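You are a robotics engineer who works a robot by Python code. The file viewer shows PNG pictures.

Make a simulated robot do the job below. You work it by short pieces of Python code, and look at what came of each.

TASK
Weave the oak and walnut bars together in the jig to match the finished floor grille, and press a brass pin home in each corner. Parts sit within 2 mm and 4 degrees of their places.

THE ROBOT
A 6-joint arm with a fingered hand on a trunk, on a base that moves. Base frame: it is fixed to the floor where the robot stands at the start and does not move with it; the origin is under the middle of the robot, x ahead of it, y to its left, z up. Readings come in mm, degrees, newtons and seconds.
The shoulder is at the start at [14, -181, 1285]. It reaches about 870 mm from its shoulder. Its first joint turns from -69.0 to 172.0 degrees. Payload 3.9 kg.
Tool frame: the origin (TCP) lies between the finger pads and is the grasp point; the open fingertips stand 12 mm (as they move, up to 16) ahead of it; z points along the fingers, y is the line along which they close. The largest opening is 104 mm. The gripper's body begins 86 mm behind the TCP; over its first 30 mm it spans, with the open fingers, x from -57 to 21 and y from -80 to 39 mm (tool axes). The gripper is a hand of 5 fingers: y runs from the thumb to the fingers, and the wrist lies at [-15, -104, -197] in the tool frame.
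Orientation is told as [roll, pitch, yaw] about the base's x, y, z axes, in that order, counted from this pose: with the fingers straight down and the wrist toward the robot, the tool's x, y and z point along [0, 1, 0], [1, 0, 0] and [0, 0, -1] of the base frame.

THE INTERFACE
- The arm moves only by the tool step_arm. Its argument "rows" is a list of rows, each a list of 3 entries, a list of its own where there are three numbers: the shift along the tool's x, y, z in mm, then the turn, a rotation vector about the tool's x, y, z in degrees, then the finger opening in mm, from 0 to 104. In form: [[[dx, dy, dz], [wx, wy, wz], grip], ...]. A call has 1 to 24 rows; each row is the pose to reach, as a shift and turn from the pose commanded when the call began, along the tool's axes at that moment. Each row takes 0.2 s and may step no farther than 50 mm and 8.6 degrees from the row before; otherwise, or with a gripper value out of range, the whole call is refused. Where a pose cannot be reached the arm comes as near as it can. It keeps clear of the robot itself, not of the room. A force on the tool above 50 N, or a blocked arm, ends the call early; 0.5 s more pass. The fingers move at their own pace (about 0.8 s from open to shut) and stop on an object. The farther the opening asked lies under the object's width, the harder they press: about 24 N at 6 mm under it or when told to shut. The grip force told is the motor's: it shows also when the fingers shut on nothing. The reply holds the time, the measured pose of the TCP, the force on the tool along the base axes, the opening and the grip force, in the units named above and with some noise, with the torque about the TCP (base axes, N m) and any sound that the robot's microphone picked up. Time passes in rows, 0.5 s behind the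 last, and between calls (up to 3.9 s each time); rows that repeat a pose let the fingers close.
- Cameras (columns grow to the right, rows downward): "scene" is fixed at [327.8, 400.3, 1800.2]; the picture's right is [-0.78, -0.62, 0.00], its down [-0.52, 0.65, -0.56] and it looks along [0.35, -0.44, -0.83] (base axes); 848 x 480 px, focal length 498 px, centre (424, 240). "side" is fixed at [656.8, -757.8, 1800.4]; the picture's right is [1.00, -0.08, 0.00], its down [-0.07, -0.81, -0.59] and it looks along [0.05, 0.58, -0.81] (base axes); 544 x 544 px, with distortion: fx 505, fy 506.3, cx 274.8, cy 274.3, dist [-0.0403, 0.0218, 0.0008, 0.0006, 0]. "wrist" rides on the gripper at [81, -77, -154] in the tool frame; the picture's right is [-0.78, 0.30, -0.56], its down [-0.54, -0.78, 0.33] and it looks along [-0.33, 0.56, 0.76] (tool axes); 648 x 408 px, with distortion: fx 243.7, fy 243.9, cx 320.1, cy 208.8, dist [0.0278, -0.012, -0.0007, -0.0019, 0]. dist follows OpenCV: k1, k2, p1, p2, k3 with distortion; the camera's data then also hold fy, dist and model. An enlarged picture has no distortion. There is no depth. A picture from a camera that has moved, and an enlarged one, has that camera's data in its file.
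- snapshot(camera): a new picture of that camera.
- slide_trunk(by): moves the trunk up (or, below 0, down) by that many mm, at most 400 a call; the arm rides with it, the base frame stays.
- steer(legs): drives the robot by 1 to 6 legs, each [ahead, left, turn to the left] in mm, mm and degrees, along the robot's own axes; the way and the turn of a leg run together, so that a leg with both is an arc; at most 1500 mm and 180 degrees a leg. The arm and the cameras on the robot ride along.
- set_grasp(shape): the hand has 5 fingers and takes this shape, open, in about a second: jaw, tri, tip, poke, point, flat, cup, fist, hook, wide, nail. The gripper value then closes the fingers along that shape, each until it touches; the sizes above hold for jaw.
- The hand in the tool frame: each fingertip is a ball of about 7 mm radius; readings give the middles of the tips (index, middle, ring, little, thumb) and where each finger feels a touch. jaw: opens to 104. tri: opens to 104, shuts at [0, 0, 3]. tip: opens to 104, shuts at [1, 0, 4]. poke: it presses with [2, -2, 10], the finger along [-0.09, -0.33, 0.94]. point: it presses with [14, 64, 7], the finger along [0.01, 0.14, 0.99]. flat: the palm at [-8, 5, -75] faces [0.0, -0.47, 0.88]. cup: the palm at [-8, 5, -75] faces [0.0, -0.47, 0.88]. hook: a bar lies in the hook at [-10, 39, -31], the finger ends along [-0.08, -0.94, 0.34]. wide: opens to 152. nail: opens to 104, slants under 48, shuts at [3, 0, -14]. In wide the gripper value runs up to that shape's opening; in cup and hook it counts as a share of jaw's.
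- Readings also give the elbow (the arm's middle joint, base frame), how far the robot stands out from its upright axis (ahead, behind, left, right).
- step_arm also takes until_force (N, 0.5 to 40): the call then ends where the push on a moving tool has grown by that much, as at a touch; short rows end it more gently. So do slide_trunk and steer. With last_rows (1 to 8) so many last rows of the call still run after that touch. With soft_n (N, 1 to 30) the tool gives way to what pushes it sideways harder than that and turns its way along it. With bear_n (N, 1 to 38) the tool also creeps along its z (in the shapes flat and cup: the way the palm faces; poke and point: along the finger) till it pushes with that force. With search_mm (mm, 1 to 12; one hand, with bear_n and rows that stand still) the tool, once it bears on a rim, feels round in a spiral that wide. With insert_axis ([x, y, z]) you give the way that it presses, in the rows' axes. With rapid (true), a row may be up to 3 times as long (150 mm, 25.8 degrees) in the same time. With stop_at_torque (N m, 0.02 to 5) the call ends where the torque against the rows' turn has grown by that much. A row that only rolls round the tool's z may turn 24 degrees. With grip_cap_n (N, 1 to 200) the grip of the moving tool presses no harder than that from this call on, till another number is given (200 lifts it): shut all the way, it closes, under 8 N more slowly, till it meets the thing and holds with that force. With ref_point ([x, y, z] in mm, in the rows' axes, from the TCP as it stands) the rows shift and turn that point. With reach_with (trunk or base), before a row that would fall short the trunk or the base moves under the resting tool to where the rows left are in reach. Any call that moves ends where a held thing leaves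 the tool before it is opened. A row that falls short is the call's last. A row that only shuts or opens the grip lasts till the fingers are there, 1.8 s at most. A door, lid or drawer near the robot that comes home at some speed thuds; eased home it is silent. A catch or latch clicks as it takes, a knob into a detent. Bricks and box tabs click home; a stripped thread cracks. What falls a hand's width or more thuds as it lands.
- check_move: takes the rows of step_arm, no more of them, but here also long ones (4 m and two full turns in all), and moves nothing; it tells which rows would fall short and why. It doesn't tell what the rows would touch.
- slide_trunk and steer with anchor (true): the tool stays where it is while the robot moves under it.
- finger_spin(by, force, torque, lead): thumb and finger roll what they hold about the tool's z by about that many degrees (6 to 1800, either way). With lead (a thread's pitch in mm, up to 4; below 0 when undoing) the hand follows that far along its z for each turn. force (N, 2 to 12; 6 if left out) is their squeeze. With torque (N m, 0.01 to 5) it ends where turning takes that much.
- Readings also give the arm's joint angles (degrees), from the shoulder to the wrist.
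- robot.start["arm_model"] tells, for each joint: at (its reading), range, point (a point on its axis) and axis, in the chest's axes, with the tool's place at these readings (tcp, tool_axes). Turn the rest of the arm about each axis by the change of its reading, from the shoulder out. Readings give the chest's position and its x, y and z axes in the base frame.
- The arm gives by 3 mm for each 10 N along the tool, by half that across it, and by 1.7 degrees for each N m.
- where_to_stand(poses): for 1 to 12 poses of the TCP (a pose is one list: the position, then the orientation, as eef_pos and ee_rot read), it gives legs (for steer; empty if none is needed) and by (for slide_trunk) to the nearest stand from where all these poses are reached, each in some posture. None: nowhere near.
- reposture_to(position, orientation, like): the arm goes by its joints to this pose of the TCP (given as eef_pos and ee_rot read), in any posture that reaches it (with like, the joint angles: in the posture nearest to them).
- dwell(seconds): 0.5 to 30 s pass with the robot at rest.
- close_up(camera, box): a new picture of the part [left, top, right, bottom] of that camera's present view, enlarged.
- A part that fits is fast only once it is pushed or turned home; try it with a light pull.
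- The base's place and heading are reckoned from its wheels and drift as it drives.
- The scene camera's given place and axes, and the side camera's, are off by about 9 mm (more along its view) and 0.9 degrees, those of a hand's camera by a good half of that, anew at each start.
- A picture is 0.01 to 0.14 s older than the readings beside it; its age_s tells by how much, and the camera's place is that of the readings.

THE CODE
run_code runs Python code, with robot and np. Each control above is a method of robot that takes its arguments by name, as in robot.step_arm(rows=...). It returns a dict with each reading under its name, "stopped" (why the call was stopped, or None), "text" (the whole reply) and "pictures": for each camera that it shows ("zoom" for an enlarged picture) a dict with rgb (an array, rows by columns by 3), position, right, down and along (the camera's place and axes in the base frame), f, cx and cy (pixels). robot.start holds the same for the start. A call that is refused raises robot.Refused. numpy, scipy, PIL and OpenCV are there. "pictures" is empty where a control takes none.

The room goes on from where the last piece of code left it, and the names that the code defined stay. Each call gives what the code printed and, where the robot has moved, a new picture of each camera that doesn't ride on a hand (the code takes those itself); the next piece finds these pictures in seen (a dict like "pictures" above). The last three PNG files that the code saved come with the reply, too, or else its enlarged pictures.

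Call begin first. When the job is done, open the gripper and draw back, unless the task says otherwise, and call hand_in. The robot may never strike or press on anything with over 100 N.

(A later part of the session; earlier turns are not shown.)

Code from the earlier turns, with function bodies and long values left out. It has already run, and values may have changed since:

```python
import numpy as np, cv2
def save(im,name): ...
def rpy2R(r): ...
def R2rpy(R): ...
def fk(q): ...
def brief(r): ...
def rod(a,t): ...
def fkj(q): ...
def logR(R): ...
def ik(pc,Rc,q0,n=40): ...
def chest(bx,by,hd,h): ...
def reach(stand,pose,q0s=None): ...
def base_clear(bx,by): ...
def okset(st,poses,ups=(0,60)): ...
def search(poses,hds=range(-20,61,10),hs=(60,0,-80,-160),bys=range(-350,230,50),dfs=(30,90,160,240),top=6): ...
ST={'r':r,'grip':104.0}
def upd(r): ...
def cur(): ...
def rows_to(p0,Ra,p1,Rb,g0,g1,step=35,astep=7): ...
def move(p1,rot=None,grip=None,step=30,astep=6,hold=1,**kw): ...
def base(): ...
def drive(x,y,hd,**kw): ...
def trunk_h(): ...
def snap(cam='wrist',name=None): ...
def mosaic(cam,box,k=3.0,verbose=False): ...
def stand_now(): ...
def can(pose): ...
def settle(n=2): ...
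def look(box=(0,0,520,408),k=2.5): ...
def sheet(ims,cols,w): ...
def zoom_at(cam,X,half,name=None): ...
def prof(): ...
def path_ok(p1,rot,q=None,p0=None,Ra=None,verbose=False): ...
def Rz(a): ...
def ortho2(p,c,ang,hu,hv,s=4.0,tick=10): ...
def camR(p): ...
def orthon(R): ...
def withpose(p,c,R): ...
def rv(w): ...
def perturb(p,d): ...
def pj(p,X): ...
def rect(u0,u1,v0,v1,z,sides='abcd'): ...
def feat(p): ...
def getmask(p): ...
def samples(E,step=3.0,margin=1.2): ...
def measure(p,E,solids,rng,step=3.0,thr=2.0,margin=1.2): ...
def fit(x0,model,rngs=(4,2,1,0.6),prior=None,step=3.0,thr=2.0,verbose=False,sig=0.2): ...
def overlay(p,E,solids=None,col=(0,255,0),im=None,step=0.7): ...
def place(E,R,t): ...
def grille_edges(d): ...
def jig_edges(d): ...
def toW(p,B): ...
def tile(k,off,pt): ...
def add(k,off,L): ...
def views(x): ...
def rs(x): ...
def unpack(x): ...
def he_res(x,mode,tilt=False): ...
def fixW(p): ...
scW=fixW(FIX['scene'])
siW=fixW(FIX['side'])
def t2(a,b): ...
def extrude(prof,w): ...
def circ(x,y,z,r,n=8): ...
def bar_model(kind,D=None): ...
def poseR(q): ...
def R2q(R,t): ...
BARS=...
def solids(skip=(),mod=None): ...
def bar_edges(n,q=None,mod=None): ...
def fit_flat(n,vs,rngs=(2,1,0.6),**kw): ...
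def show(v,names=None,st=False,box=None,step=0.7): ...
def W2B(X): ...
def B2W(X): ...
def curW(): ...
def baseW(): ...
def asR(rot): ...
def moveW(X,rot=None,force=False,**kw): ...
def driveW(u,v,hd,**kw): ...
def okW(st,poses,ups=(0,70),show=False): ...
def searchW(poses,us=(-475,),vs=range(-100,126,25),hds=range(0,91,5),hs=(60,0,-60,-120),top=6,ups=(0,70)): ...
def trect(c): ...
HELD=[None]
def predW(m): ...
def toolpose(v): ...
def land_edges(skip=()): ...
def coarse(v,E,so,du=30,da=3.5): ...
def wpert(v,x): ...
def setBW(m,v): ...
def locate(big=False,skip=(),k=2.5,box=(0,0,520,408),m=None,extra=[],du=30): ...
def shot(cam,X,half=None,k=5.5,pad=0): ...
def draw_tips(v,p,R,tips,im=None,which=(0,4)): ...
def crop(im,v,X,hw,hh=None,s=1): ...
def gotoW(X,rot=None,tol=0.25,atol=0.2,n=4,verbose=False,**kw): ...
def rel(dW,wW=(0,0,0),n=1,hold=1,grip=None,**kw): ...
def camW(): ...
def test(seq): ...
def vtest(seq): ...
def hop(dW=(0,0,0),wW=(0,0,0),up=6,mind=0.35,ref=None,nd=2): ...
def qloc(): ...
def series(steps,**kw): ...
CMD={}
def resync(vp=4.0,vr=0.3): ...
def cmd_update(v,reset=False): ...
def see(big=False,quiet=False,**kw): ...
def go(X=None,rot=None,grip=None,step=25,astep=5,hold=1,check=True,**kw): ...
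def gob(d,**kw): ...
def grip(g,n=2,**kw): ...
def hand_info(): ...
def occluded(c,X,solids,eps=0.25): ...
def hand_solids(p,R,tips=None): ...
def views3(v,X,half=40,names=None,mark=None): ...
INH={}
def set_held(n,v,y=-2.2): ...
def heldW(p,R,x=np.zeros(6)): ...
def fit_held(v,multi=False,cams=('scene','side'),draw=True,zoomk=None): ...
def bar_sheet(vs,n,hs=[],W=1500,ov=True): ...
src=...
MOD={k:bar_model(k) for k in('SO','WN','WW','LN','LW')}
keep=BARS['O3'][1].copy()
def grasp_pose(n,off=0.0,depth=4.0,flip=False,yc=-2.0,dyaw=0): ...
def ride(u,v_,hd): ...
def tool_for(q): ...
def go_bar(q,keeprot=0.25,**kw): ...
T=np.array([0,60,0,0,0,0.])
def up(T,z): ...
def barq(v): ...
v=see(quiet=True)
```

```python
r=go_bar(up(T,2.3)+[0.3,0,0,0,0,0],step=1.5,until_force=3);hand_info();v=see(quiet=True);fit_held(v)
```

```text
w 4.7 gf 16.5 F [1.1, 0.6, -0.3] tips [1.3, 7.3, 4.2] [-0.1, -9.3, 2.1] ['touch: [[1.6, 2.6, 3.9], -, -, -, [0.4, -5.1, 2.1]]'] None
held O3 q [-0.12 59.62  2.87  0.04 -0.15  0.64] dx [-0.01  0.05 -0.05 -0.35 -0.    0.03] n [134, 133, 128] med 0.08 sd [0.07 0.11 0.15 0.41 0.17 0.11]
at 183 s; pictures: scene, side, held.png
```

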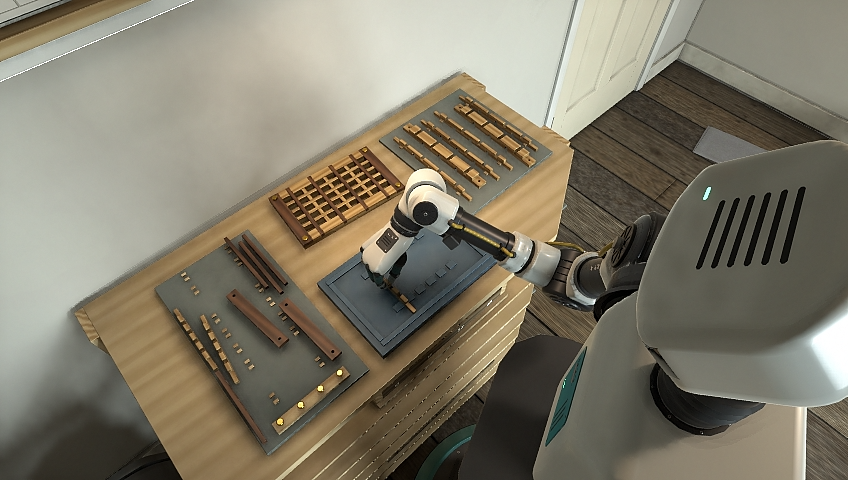

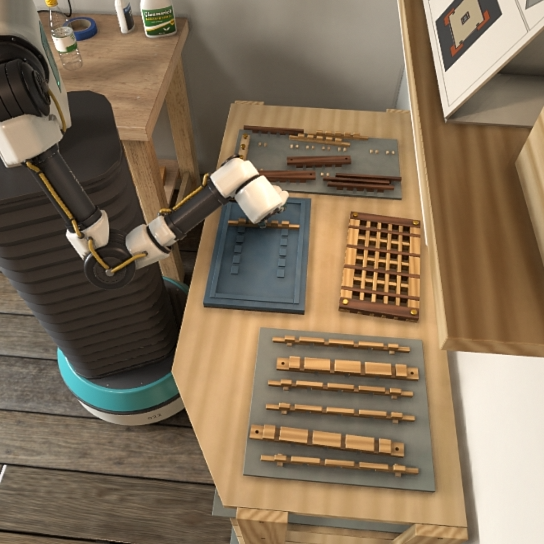

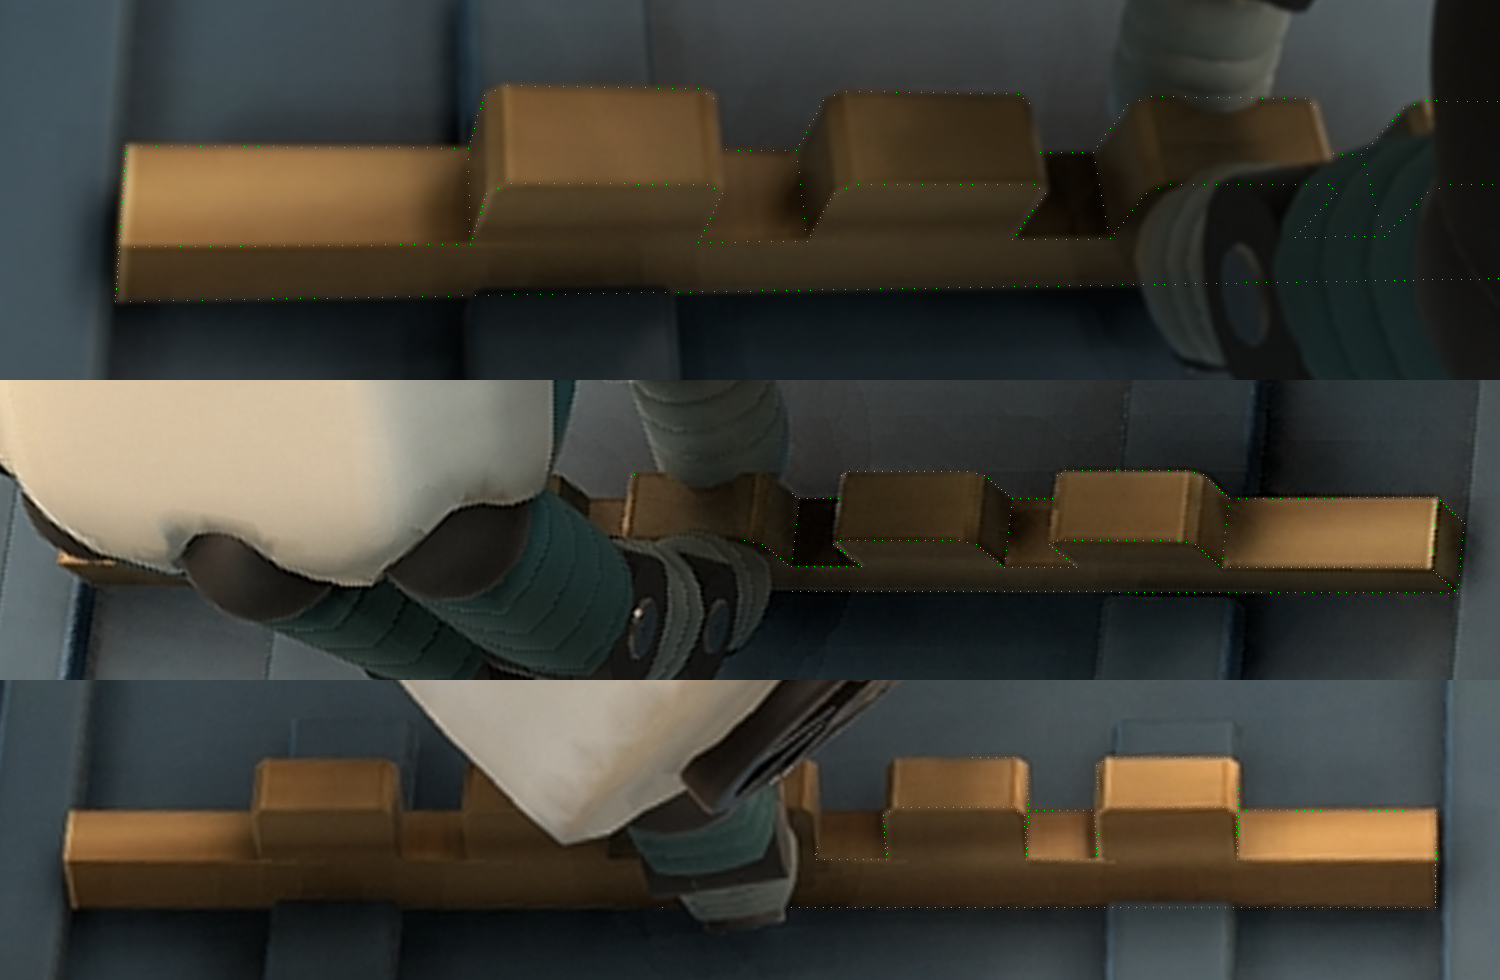

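```python
r=go_bar(up(T,-0.4),step=1.5,until_force=4);hand_info();v=see(quiet=True);print(barq(v))
def release(g=15):
    r=grip(0,n=2,grip_cap_n=4);r=grip(g,n=3);hand_info();n=HELD[0];HELD[0]=None;return n
def check_bar(n,T,v=None,free=True,cams=('scene','side'),rngs=(2,1.2,0.7,0.5)):
    v=v or see(skip=(n,),quiet=True);k=BARS[n][0];E0,B0=MOD[k];L=B0[:,1,0].max();Rb=poseR(T)
    vs=[v]+[shot(c,np.array([T[:3]+Rb@[s*L,0,z] for s in(-1,1) for z in(0,20)])) for c in cams];hs=hand_solids(*toolpose(v));so=solids((n,))+JSOL
    def model(x):
        q=T+x;Rb=poseR(q);E=place(E0,Rb,q[:3]);s=so+[(Rb,q[:3],B0)];return [(a,E,s+(hs if i else [])) for i,a in enumerate(vs)]
    x,inf=fit(np.zeros(6),model,rngs,prior=lambda x:x/[2,2,2,2,2,3],step=2.5,thr=1.5);BARS[n][1]=T+x
    print('bar',n,BARS[n][1],'n',[len(m[0]) for m in inf['MS']],'med %.2f'%inf['med']);save(bar_sheet(vs,n,hs),'held');return vs
JB=[[[-96.5,-151.5,-1],[-85.5,151.5,4.2]],[[85.5,-151.5,-1],[96.5,151.5,4.2]],[[-86,-151.5,-1],[86,-140.5,4.2]],[[-86,140.5,-1],[86,151.5,4.2]]]+[[[s*52-8,k*30-10.5,-1],[s*52+8,k*30+10.5,4.1]] for s in(-1,1) for k in np.arange(-2.5,3)]
JSOL=[(np.eye(3),np.zeros(3),np.array(JB,float))]
release();r=gob((0,0,14),step=4);r=gob((0,0,30));vs=check_bar('O3',T)
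```

```text
w 4.3 gf 16.1 F [-0.2, -0.3, -0.3] tips [1.3, 7.3, 4.2] [-0.1, -9.3, 2.1] ['touch: [[1.3, 3.0, 4.3], -, -, -, [-0.3, -4.6, 1.7]]'] None
[-0.51 60.19  0.26  0.07 -0.08  0.09]
w 13.8 gf 0.0 F [-0.5, 0.4, -0.4] tips [0.2, 15.1, 3.7] [0.0, -16.1, 3.1] [] None
bar O3 [-0.35 59.92  0.17 -0.01  0.08  0.32] n [142, 151, 230] med 0.06
at 190 s; pictures: scene, side, held.png
```

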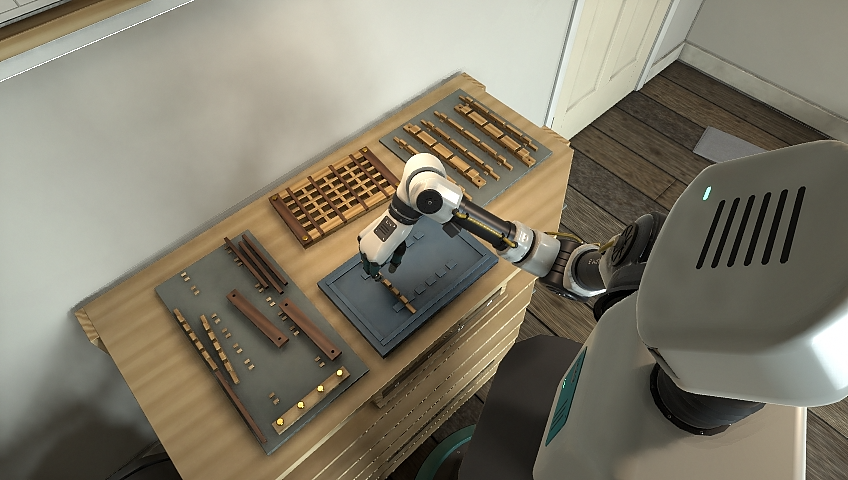

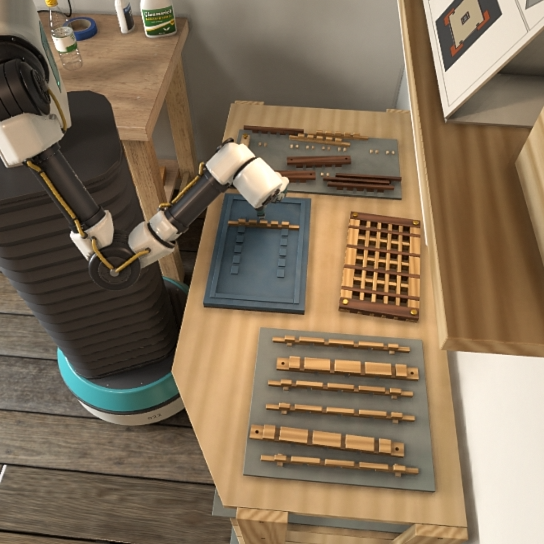

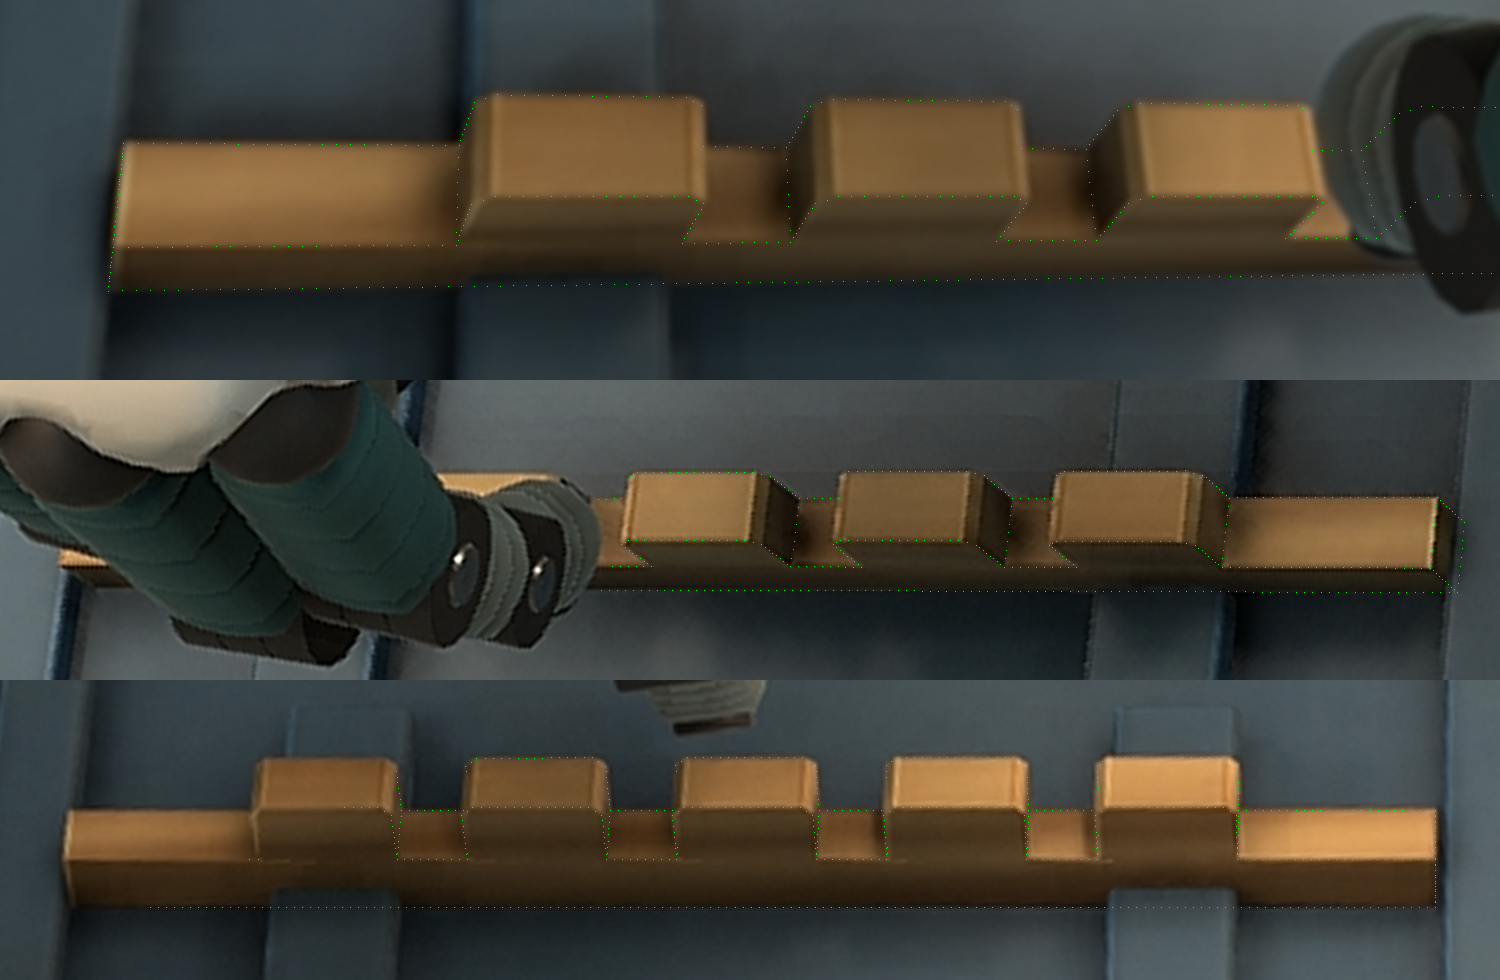

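```python
def approach(n,off=0.0,depth=4.5,g=14,flip=False,yc=-1.2,dyaw=0,hov=30,refit=True):
    X,R=grasp_pose(n,off,depth,flip,yc,dyaw)
    go(X+[0,0,max(70,hov)],R,grip=g);go(X+[0,0,hov],R);v=see(quiet=True)
    if refit:
        q0=BARS[n][1].copy();q,inf=fit_flat(n,[v],sz=0.2);print('refit',q-q0,inf['n'],round(inf['med'],2))
        if np.abs(q-q0).max()>1.2: raise RuntimeError('bar moved?')
        BARS[n][1]=q
    X,R=grasp_pose(n,off,depth,flip,yc,dyaw);go(X+[0,0,19],R);v=see(quiet=True);go(X+[0,0,depth+10.5]);v=see(quiet=True);print('hover err',toolpose(v)[0]-X)
    r=go(X,step=4,until_force=3);hand_info();v=see(quiet=True);print('grasp err',toolpose(v)[0]-X,R2rpy(toolpose(v)[1]));ST['X']=X
    return v
def take(n,cap=16,lift=40,yc=-1.2,multi=True):
    r=grip(0,n=2,grip_cap_n=6);r=grip(0,n=3,grip_cap_n=cap);hand_info();set_held(n,ST['v'],yc)
    r=gob((0,0,16),step=4);r=gob((0,0,lift-16),step=8);hand_info();v=see(quiet=True);fit_held(v,multi=multi);print('in hand',R2q(np.diag([-1,1,-1.])@INH['R'],INH['t']))
go([90,-30,120],[0,0,65]);v=ride(-482,100,66);print(baseW())
v=approach('O1');save(views3(v,ST['X']),'m1')
```

```text
base [238.9, 163.3, 53.2] None
w 13.8 gf 0.0 F [0.2, 0.7, 0.3] tips [0.2, 15.1, 3.7] [0.0, -16.1, 3.1] [] None
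coarse [556.2  -1.8   6.  -13. ] second [296.8  -1.  -18.  -12. ]
tool [ 23.89 395.08 117.94] [ -0.17   0.06 107.87] shift [-9.14 14.42 -0.93] n 779 med 0.15 tilt [-0.03 -0.08]
[-484.18  102.88   65.87]
refit [-0.21  0.11 -0.03  0.09  0.    0.  ] 174 0.09
hover err [-0.26  0.14 14.96]
w 13.0 gf 0.1 F [0.1, -0.2, 1.0] tips [0.2, 15.1, 3.7] [0.0, -15.8, 1.9] [] None
grasp err [-0.59  1.35 -0.63] [ 0.04  0.11 89.81]
at 203 s; pictures: scene, side, m1.png
```

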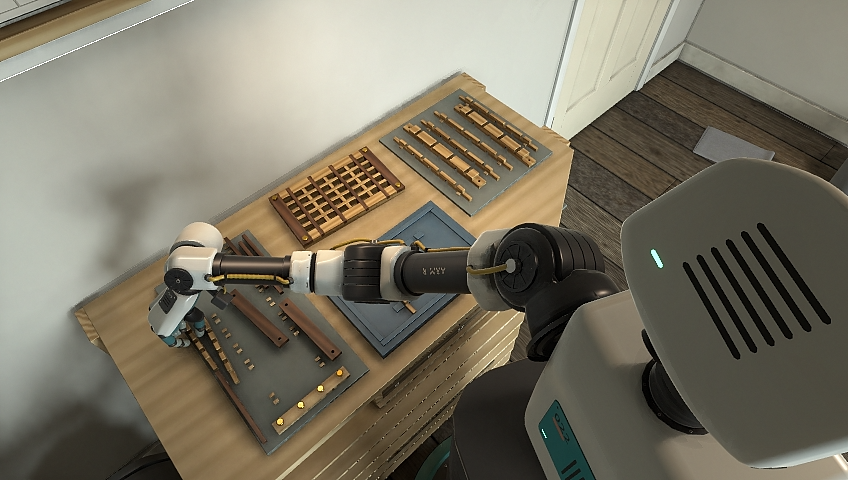

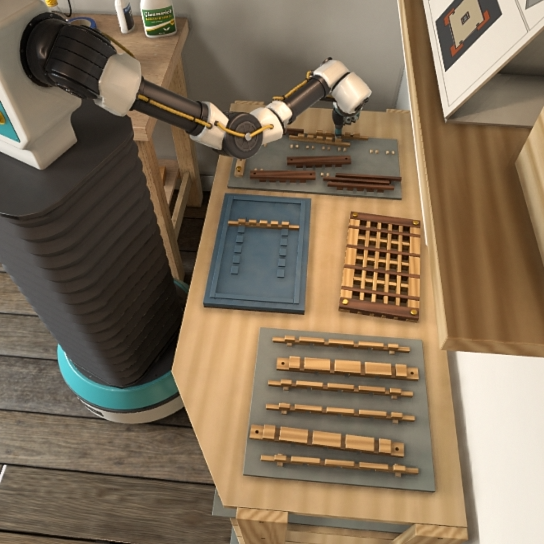

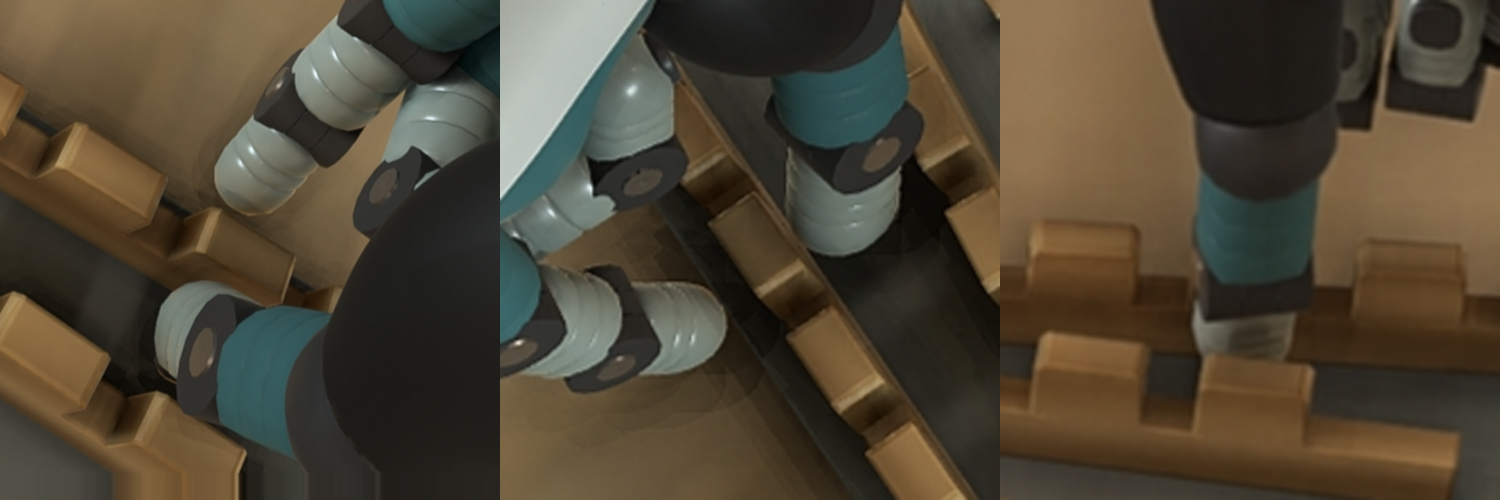

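```python
def centre(X,tol=0.7,n=3):
    for i in range(n):
        p=toolpose(ST['v'])[0];e=X-p
        if np.abs(e[:2]).max()<tol and abs(e[2])<1.0: break
        go(X+0.3*e,until_force=3);v=see(quiet=True);print('centre',toolpose(v)[0]-X)
centre(ST['X']);take('O1')
```

```text
centre [-0.22  0.41  0.17]
w 2.5 gf 16.1 F [0.6, 0.2, 0.0] tips [2.3, 8.2, 4.3] [-0.5, -8.5, 2.4] ['touch: [[1.8, 4.3, 4.2], -, -, -, [0.6, -3.4, 2.9]]'] None
w 3.0 gf 15.8 F [0.8, 0.5, 0.8] tips [3.8, 8.4, 3.9] [0.1, -8.8, 2.9] ['touch: [[1.8, 2.4, 4.2], -, -, -, [1.3, -4.5, 3.5]]'] None
held O1 q [174.63 419.66  28.16  -0.47  -5.15   5.34] dx [ 0.03  2.27  0.94 -5.33 -5.14  0.08] n [62, 131, 215] med 0.17 sd [0.13 0.14 0.14 0.45 0.17 0.15]
in hand [-1.09  2.41 18.47 -0.32 -5.13  5.45]
at 210 s; pictures: scene, side, held.png
```

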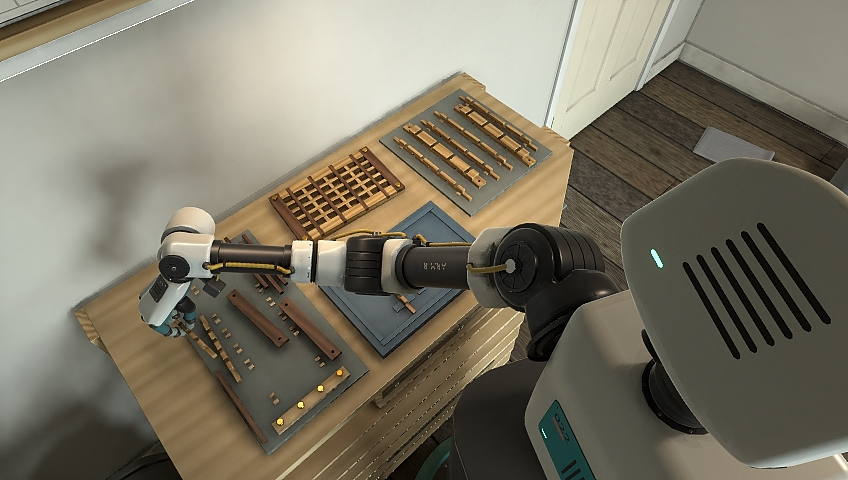

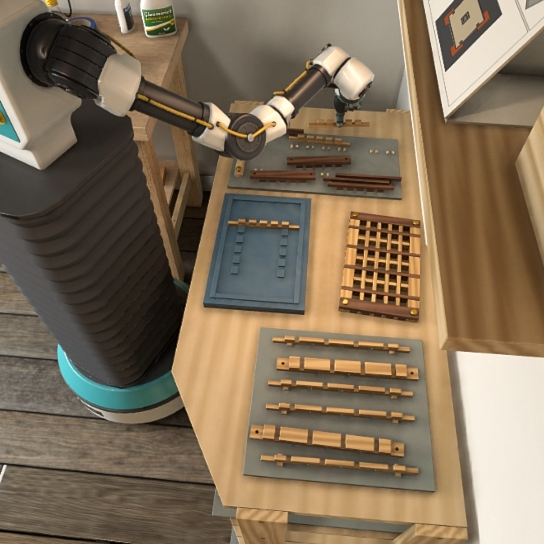

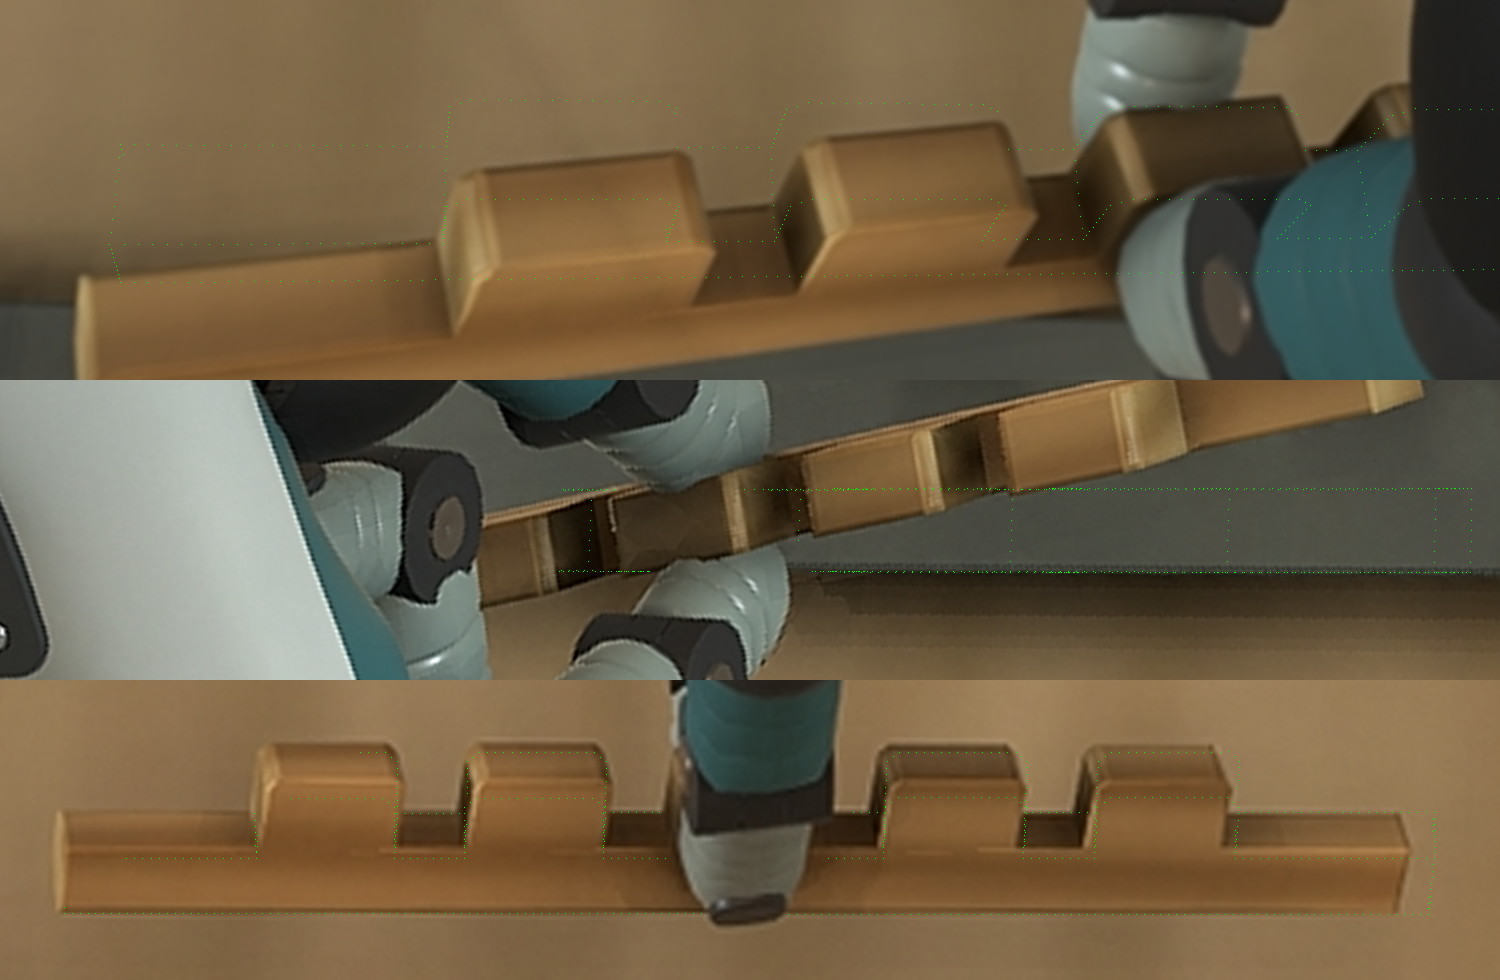

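```python
src=open('lib6.py').read()
src=src.replace("if multi: starts=[np.array([0,0,0,a,b,c],float) for a in(-8,0,8) for b,c in((0,0),(0,2.5),(0,-2.5),(3,0),(-3,0))]",
"""if multi:
        cand=[np.array([0,0,0,a,b,c],float) for a in(-4,3) for b in np.arange(-6,6.1,3) for c in np.arange(-16,10,2.0)]
        def sc1(x): return sum(np.minimum(m[4],6).sum() for m in [measure(a,E,[s[len(so)]],1.0,5,2.5) for a,E,s in model(x)[:1]])
        sc=np.array([sc1(x) for x in cand]);starts=[cand[i] for i in np.argsort(-sc)[:10]]""")
src=src.replace("prior=lambda x:x/[2,2,2,8,5,4]","prior=lambda x:(x-x0)/[2,2,2,8,5,4]").replace("return sum(np.minimum(m[4],8).sum() for m in [measure(a,E,s,0.35,2.5,1.5) for a,E,s in model(x)])","return sum(np.minimum(m[4],6).sum()*(2 if i==0 else 1) for i,m in enumerate([measure(a,E,s,0.35,2.5,1.5) for a,E,s in model(x)]))")
src=src.replace("INH={}\n","")
exec(src);open('lib6.py','w').write(src)
INH['R']=np.diag([-1,1,-1.]);INH['t']=np.array([0.5,-0.5,18.0])
r=upd(robot.dwell(seconds=2));hand_info();v=see(quiet=True);fit_held(v,multi=True)
for n in('O2','WD'): print(n,BARS[n][1],fit_flat(n,[v],sz=0.2)[0])
```

```text
w 3.0 gf 16.1 F [0.2, -0.4, 0.0] tips [3.8, 8.4, 3.9] [3.7, -9.1, 2.4] ['touch: [[3.0, 4.0, 3.0], -, -, -, [2.9, -4.1, 2.7]]'] None
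held O1 q [170.66 415.6   30.49  -5.7    2.76  -4.63] dx [ 1.67 -0.02 -2.05  4.4   3.    5.42] n [135, 148, 205] med 0.15 sd [0.08 0.09 0.11 0.39 0.13 0.1 ]
O2 [122.55 391.31 -10.12  -5.98   0.     0.  ] [122.61 390.66 -10.12  -4.64   0.     0.  ]
WD [ -8.08 417.84  -9.81  -0.51   0.     0.  ] [ -8.2  417.86  -9.82  -0.46   0.     0.  ]
at 212 s; pictures: scene, side, held.png
```

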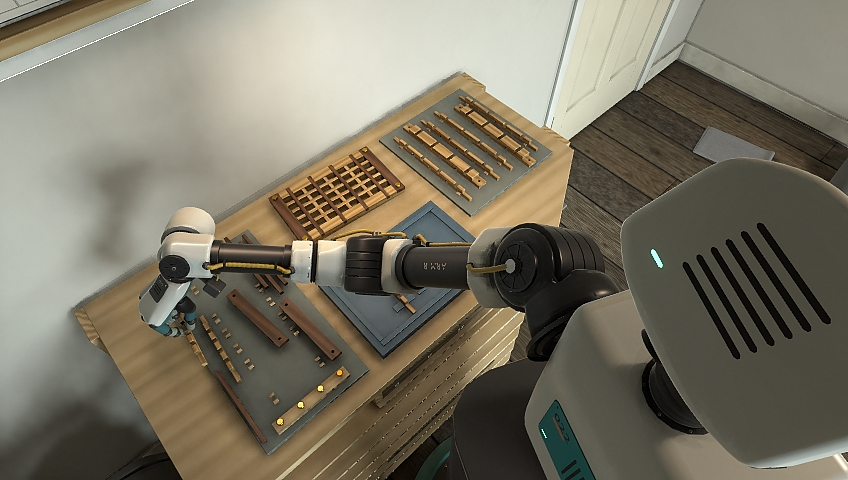

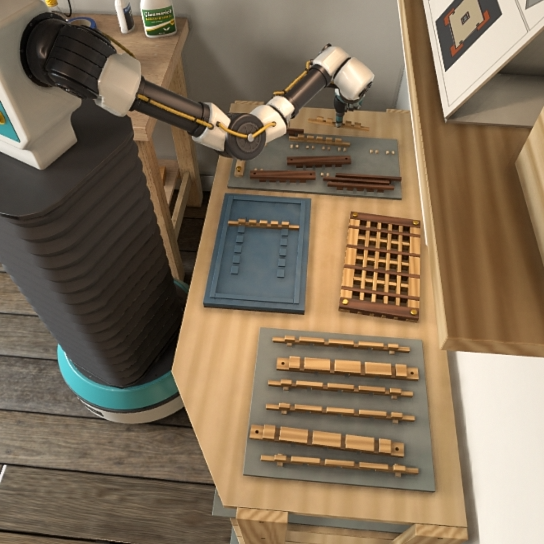

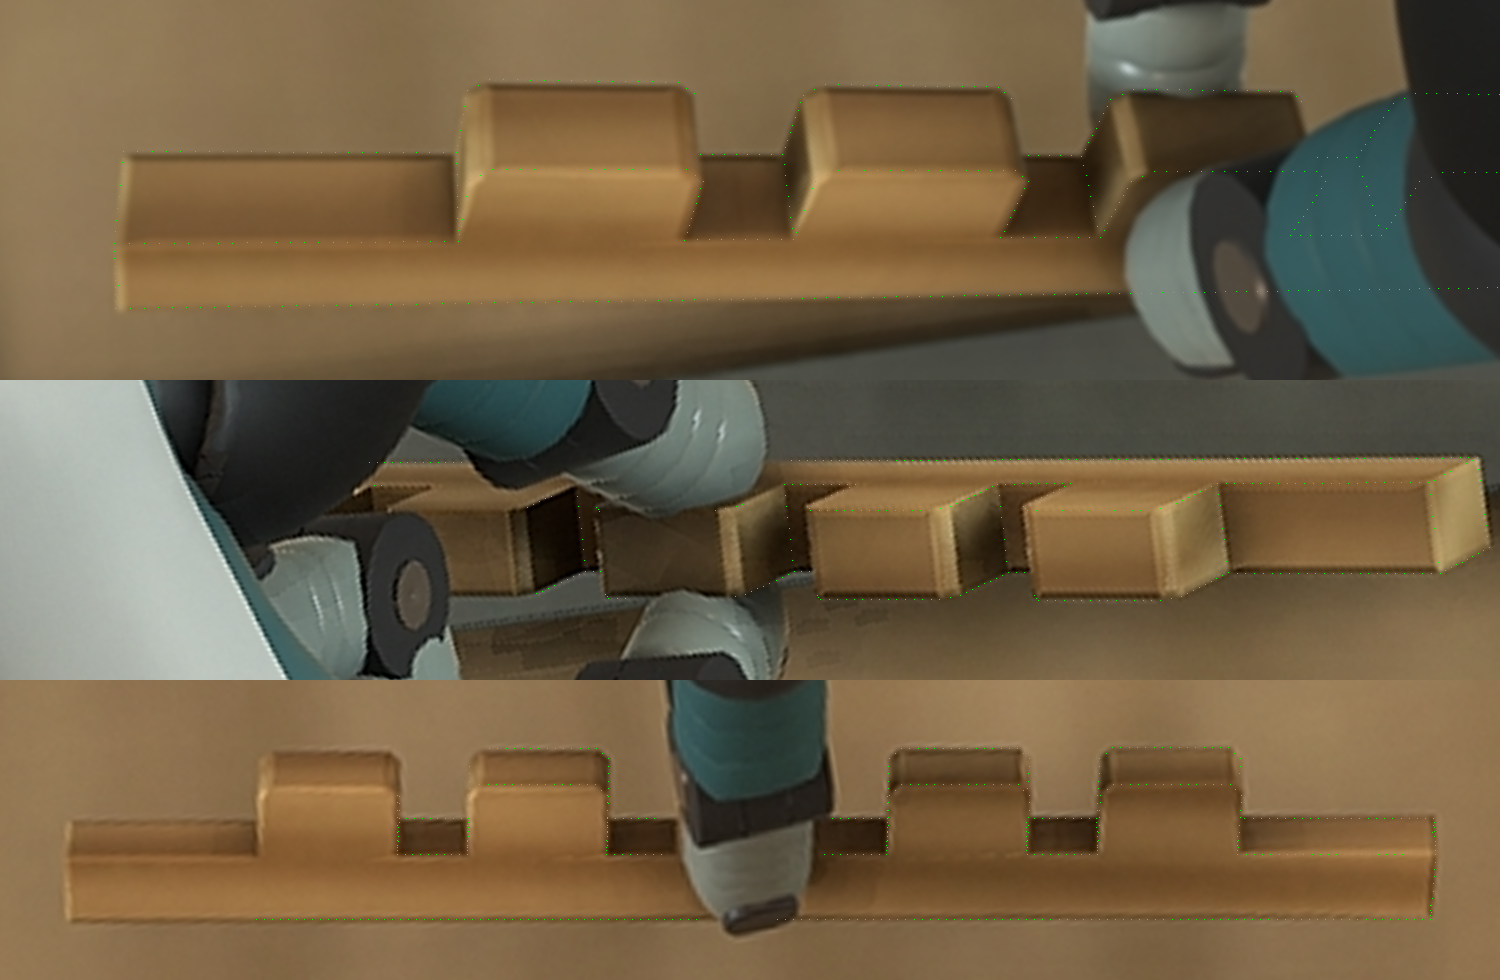

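```python
BARS['O2'][1]=fit_flat('O2',[v],sz=0.2)[0]
for i in range(4):
    r=upd(robot.dwell(seconds=1.5));hand_info();v=see(quiet=True);fit_held(v,multi=True,cams=('scene',))
```

```text
w 3.0 gf 16.1 F [-0.2, 1.0, -0.7] tips [1.1, 7.9, 3.7] [0.8, -9.5, 2.5] ['touch: [[1.2, 4.4, 4.4], -, -, -, [1.0, -4.6, 2.9]]'] None
held O1 q [172.31 415.52  30.94  -4.83   1.34  -4.04] dx [-1.29 -0.16 -0.45 -0.46 -1.48 -0.84] n [135, 146] med 0.10 sd [0.14 0.1  0.28 0.45 0.27 0.1 ]
w 3.0 gf 15.9 F [0.6, 0.0, -0.3] tips [1.1, 7.9, 3.7] [-0.2, -8.4, 3.3] ['touch: [[0.5, 4.2, 4.0], -, -, -, [0.0, -4.1, 2.9]]'] None
held O1 q [172.93 415.62  30.97   0.04   1.05  -2.75] dx [-0.55 -0.13 -0.01 -1.27 -0.38 -4.83] n [135, 145] med 0.15 sd [0.12 0.12 0.34 0.5  0.36 0.12]
w 3.0 gf 16.0 F [-0.3, 0.4, -0.4] tips [1.1, 7.9, 3.7] [-0.2, -8.4, 3.3] ['touch: [[1.3, 4.4, 4.2], -, -, -, [-0.3, -3.7, 3.0]]'] None
held O1 q [172.92 415.63  30.91   0.05   1.06  -2.83] dx [-0.03  0.03  0.    0.06  0.04 -0.04] n [134, 146] med 0.15 sd [0.12 0.11 0.34 0.49 0.37 0.13]
w 3.0 gf 16.2 F [-0.2, -0.6, 0.8] tips [1.1, 7.9, 3.7] [-0.2, -8.4, 3.3] ['touch: [[0.4, 4.6, 4.4], -, -, -, [-0.1, -3.9, 3.2]]'] None
held O1 q [172.94 415.6   30.92   0.03   1.04  -2.8 ] dx [ 0.02 -0.03 -0.02 -0.03 -0.04  0.03] n [135, 146] med 0.14 sd [0.12 0.11 0.34 0.49 0.36 0.13]
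at 220 s; pictures: scene, side, held.png
```

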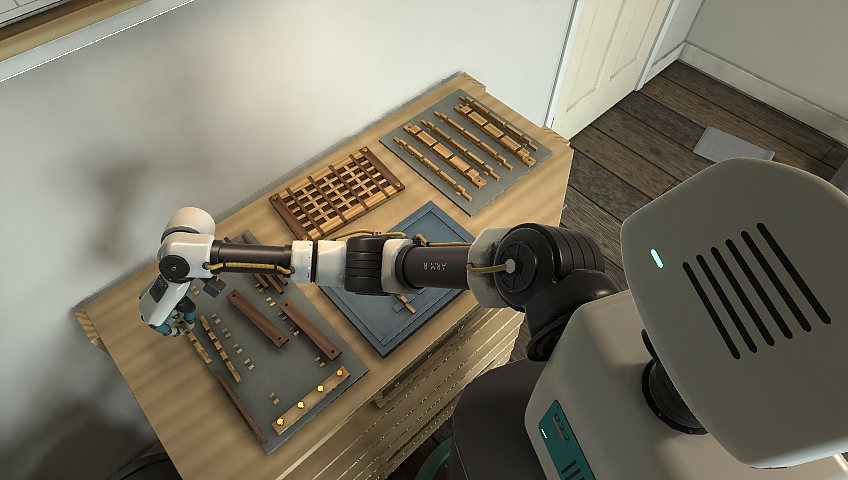

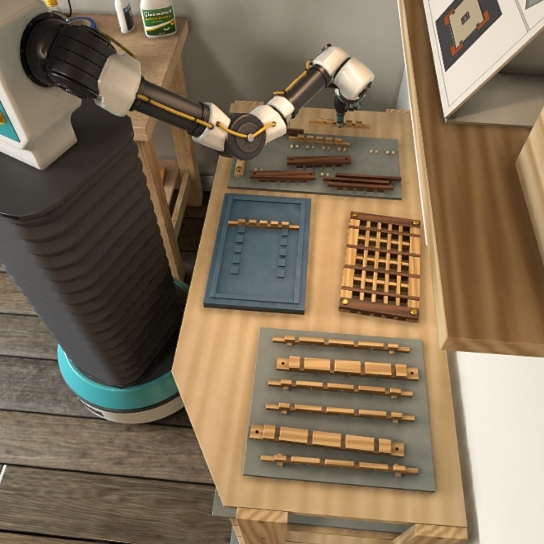

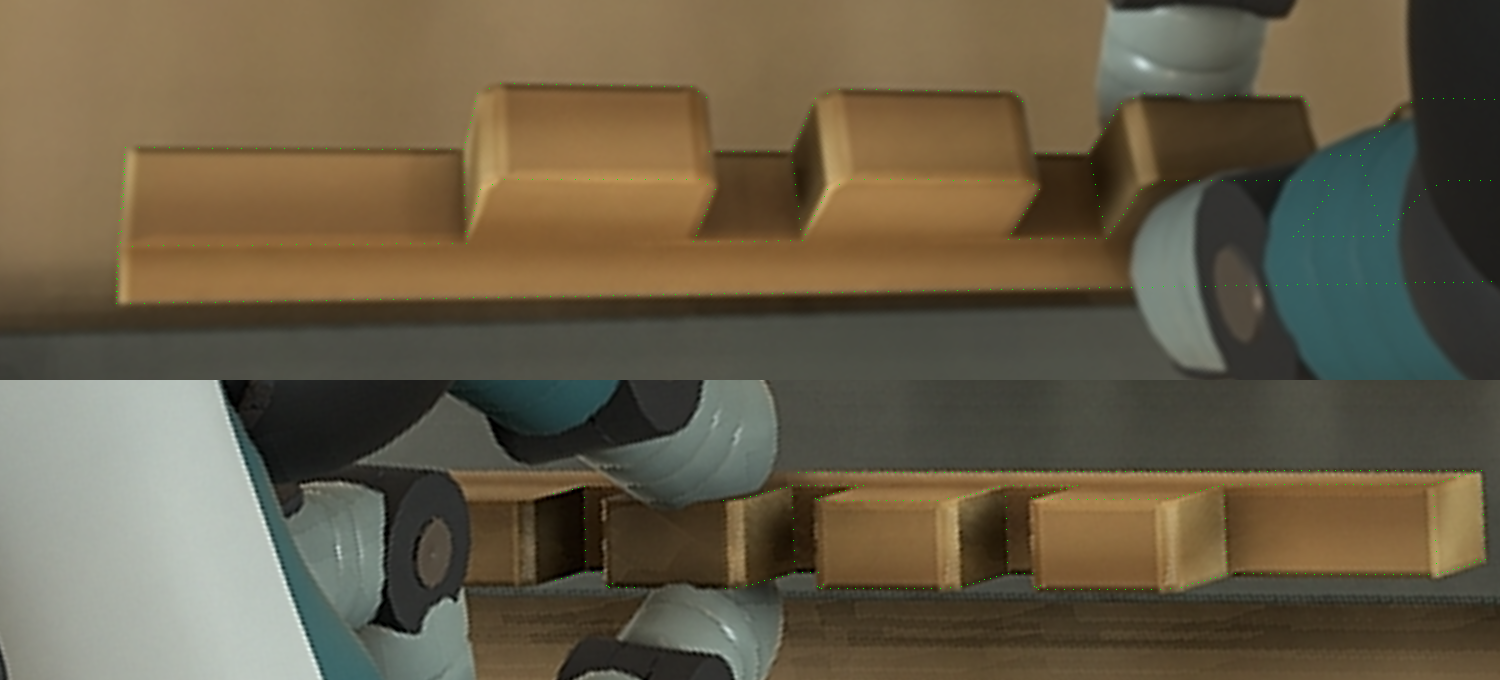

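```python
def lineup(T,zs=(15,10,6.5),high=70,cams=('scene','side')):
    if high: go_bar(up(T,high))
    go_bar(up(T,zs[0]+8));v=see(quiet=True);fit_held(v,multi=True,cams=cams,draw=False)
    for z_ in zs:
        go_bar(up(T,z_));v=see(quiet=True);fit_held(v,cams=cams,draw=(z_==zs[-1]))
    hand_info();return err(T)
def err(T):
    q=BARS[HELD[0]][1].copy();e=q-T;e[3]=(e[3]+180)%360-180;return e
def lower(T,z,F=3,cams=('scene','side'),corr=0.4,step=1.5,rot=False):
    e=err(T);c=R2q(*heldW(CMD['p'],CMD['R']))-T
    b=np.zeros(6);b[:2]=-corr*(e[:2]-c[:2])
    r=go_bar(up(T,z)+b,step=step,until_force=F,keeprot=0.25 if rot else 0.6);hand_info();v=see(quiet=True);fit_held(v,cams=cams);e=err(T);print('err',e);return e
gob((0,0,70));go([60,380,120],[0,0,100]);v=ride(-482,100,24)
T=np.array([0,0,0,0,0,0.]);print(lineup(T))
```

```text
base [242.2, 157.4, 13.2] None
w 2.7 gf 15.8 F [0.7, -0.2, -0.6] tips [3.3, 6.6, 4.0] [1.6, -9.4, 2.9] ['touch: [[2.6, 4.3, 4.2], -, -, -, [2.3, -4.0, 3.0]]'] None
coarse [689.4   1.8   3.5  13.5] second [339.1   1.5  26.   14. ]
tool [108.49 -56.51 121.29] [ 0.19 -0.05 58.05] shift [ -2.93 -17.18   0.09] n 2621 med 0.12 tilt [ 0.04 -0.03]
held O1 q [-0.87  0.42 21.81  3.71  0.86 -1.59] dx [ 1.1  -0.07  0.52  1.67  1.22 -3.67] n [137, 131, 104] med 0.09 sd [0.07 0.11 0.16 0.44 0.16 0.11]
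held O1 q [ 0.25 -0.13 14.36  0.12  0.27 -0.15] dx [0.03 0.05 0.11 0.06 0.03 0.1 ] n [136, 130, 101] med 0.07 sd [0.07 0.11 0.17 0.43 0.17 0.11]
held O1 q [-0.   -0.38  9.88  0.13  0.26 -0.17] dx [ 0.02  0.03  0.08  0.02 -0.02 -0.01] n [136, 132, 102] med 0.06 sd [0.07 0.11 0.16 0.42 0.17 0.11]
held O1 q [ 0.04 -0.36  5.48  0.11  0.23 -0.07] dx [ 0.01 -0.03  0.01 -0.11 -0.02  0.02] n [137, 132, 102] med 0.07 sd [0.07 0.11 0.16 0.42 0.17 0.11]
w 2.8 gf 15.9 F [0.5, -0.4, 0.0] tips [3.3, 6.6, 4.0] [1.6, -9.4, 2.9] ['touch: [[3.4, 3.9, 3.4], -, -, -, [1.2, -4.5, 3.1]]'] None
[ 0.04 -0.36  5.48  0.11  0.23 -0.07]
at 233 s; pictures: scene, side, held.png
```

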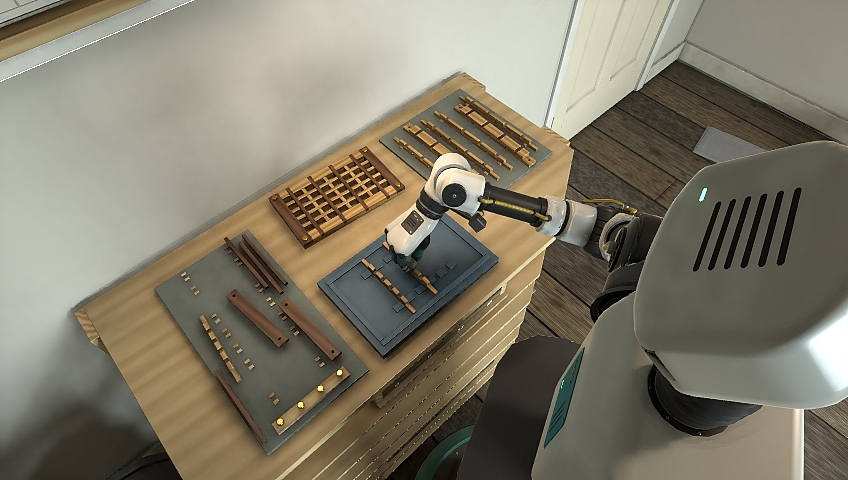

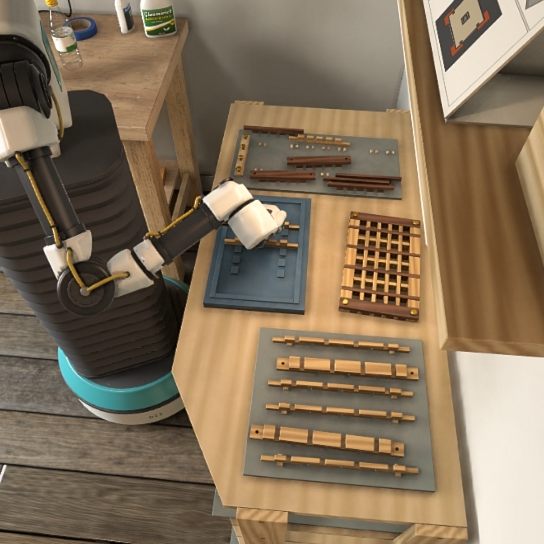

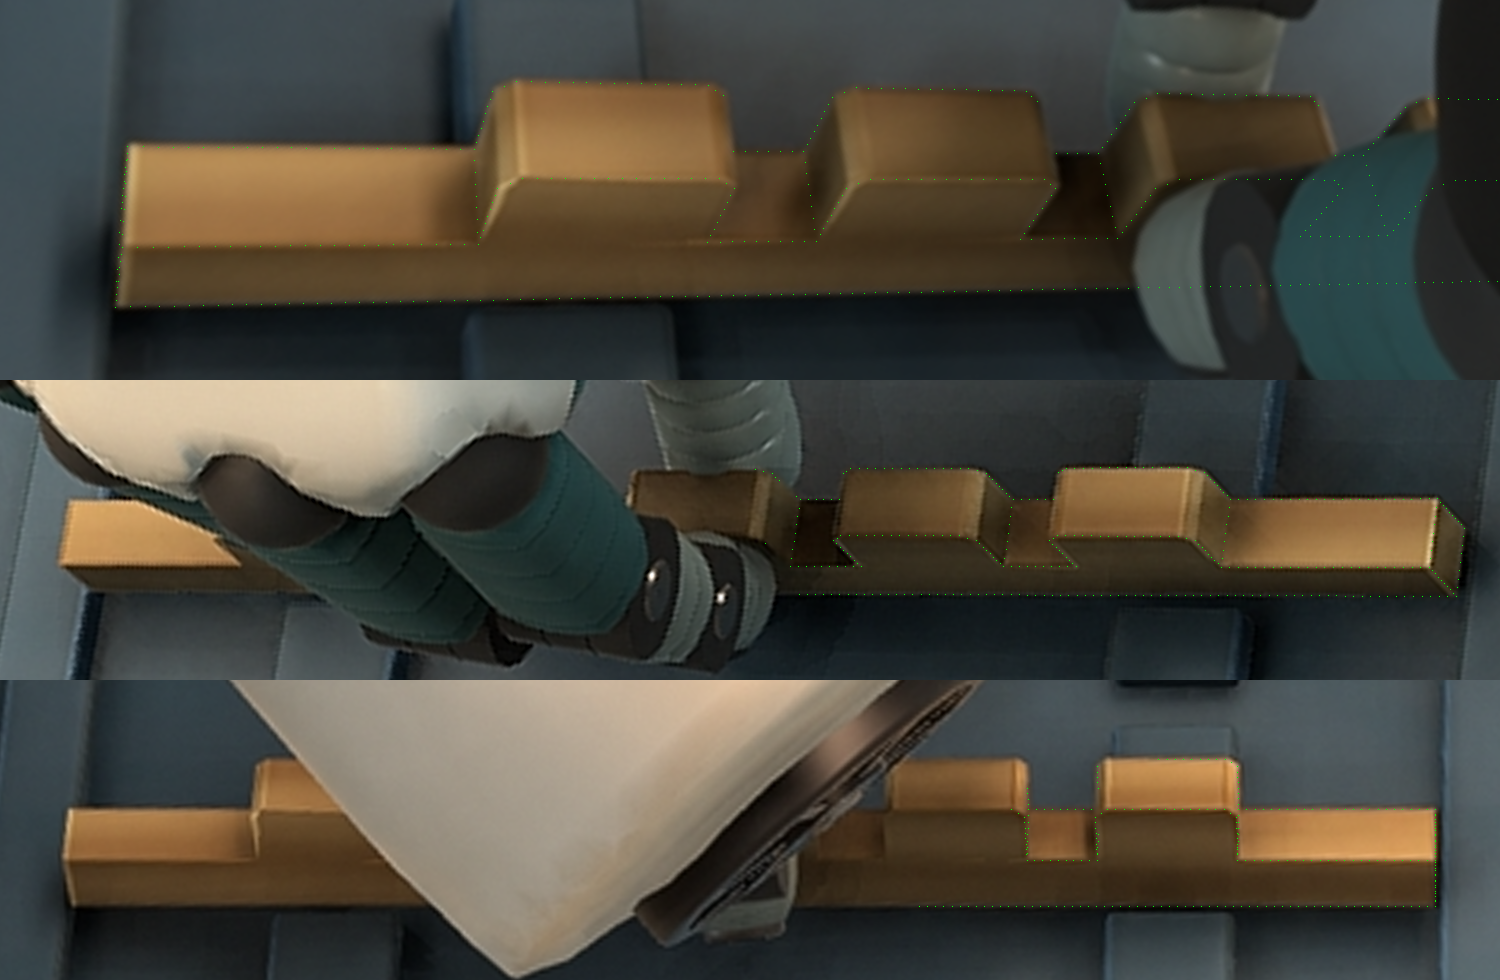

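```python
def seat_short(T):
    e=lower(T,2.3)
    if e[2]<3.3 and abs(e[4])<0.7:
        e=lower(T,-0.4,F=4)
        if e[2]<0.8 and abs(e[4])<0.5:
            n=release();gob((0,0,14),step=4);gob((0,0,30));check_bar(n,T);return True
    return False
print(seat_short(T))
```

```text
w 2.8 gf 16.2 F [1.1, 0.4, -1.0] tips [3.3, 6.6, 4.0] [1.6, -9.4, 2.9] ['touch: [[3.5, 4.3, 4.4], -, -, -, [1.9, -4.3, 2.9]]'] None
held O1 q [-0.57  0.17  3.33 -0.24  0.63 -0.02] dx [-0.05 -0.02  0.01 -0.02  0.38  0.38] n [135, 130, 102] med 0.07 sd [0.07 0.11 0.16 0.43 0.17 0.11]
err [-0.57  0.17  3.33 -0.24  0.63 -0.02]
False
at 235 s; pictures: scene, side, held.png
```

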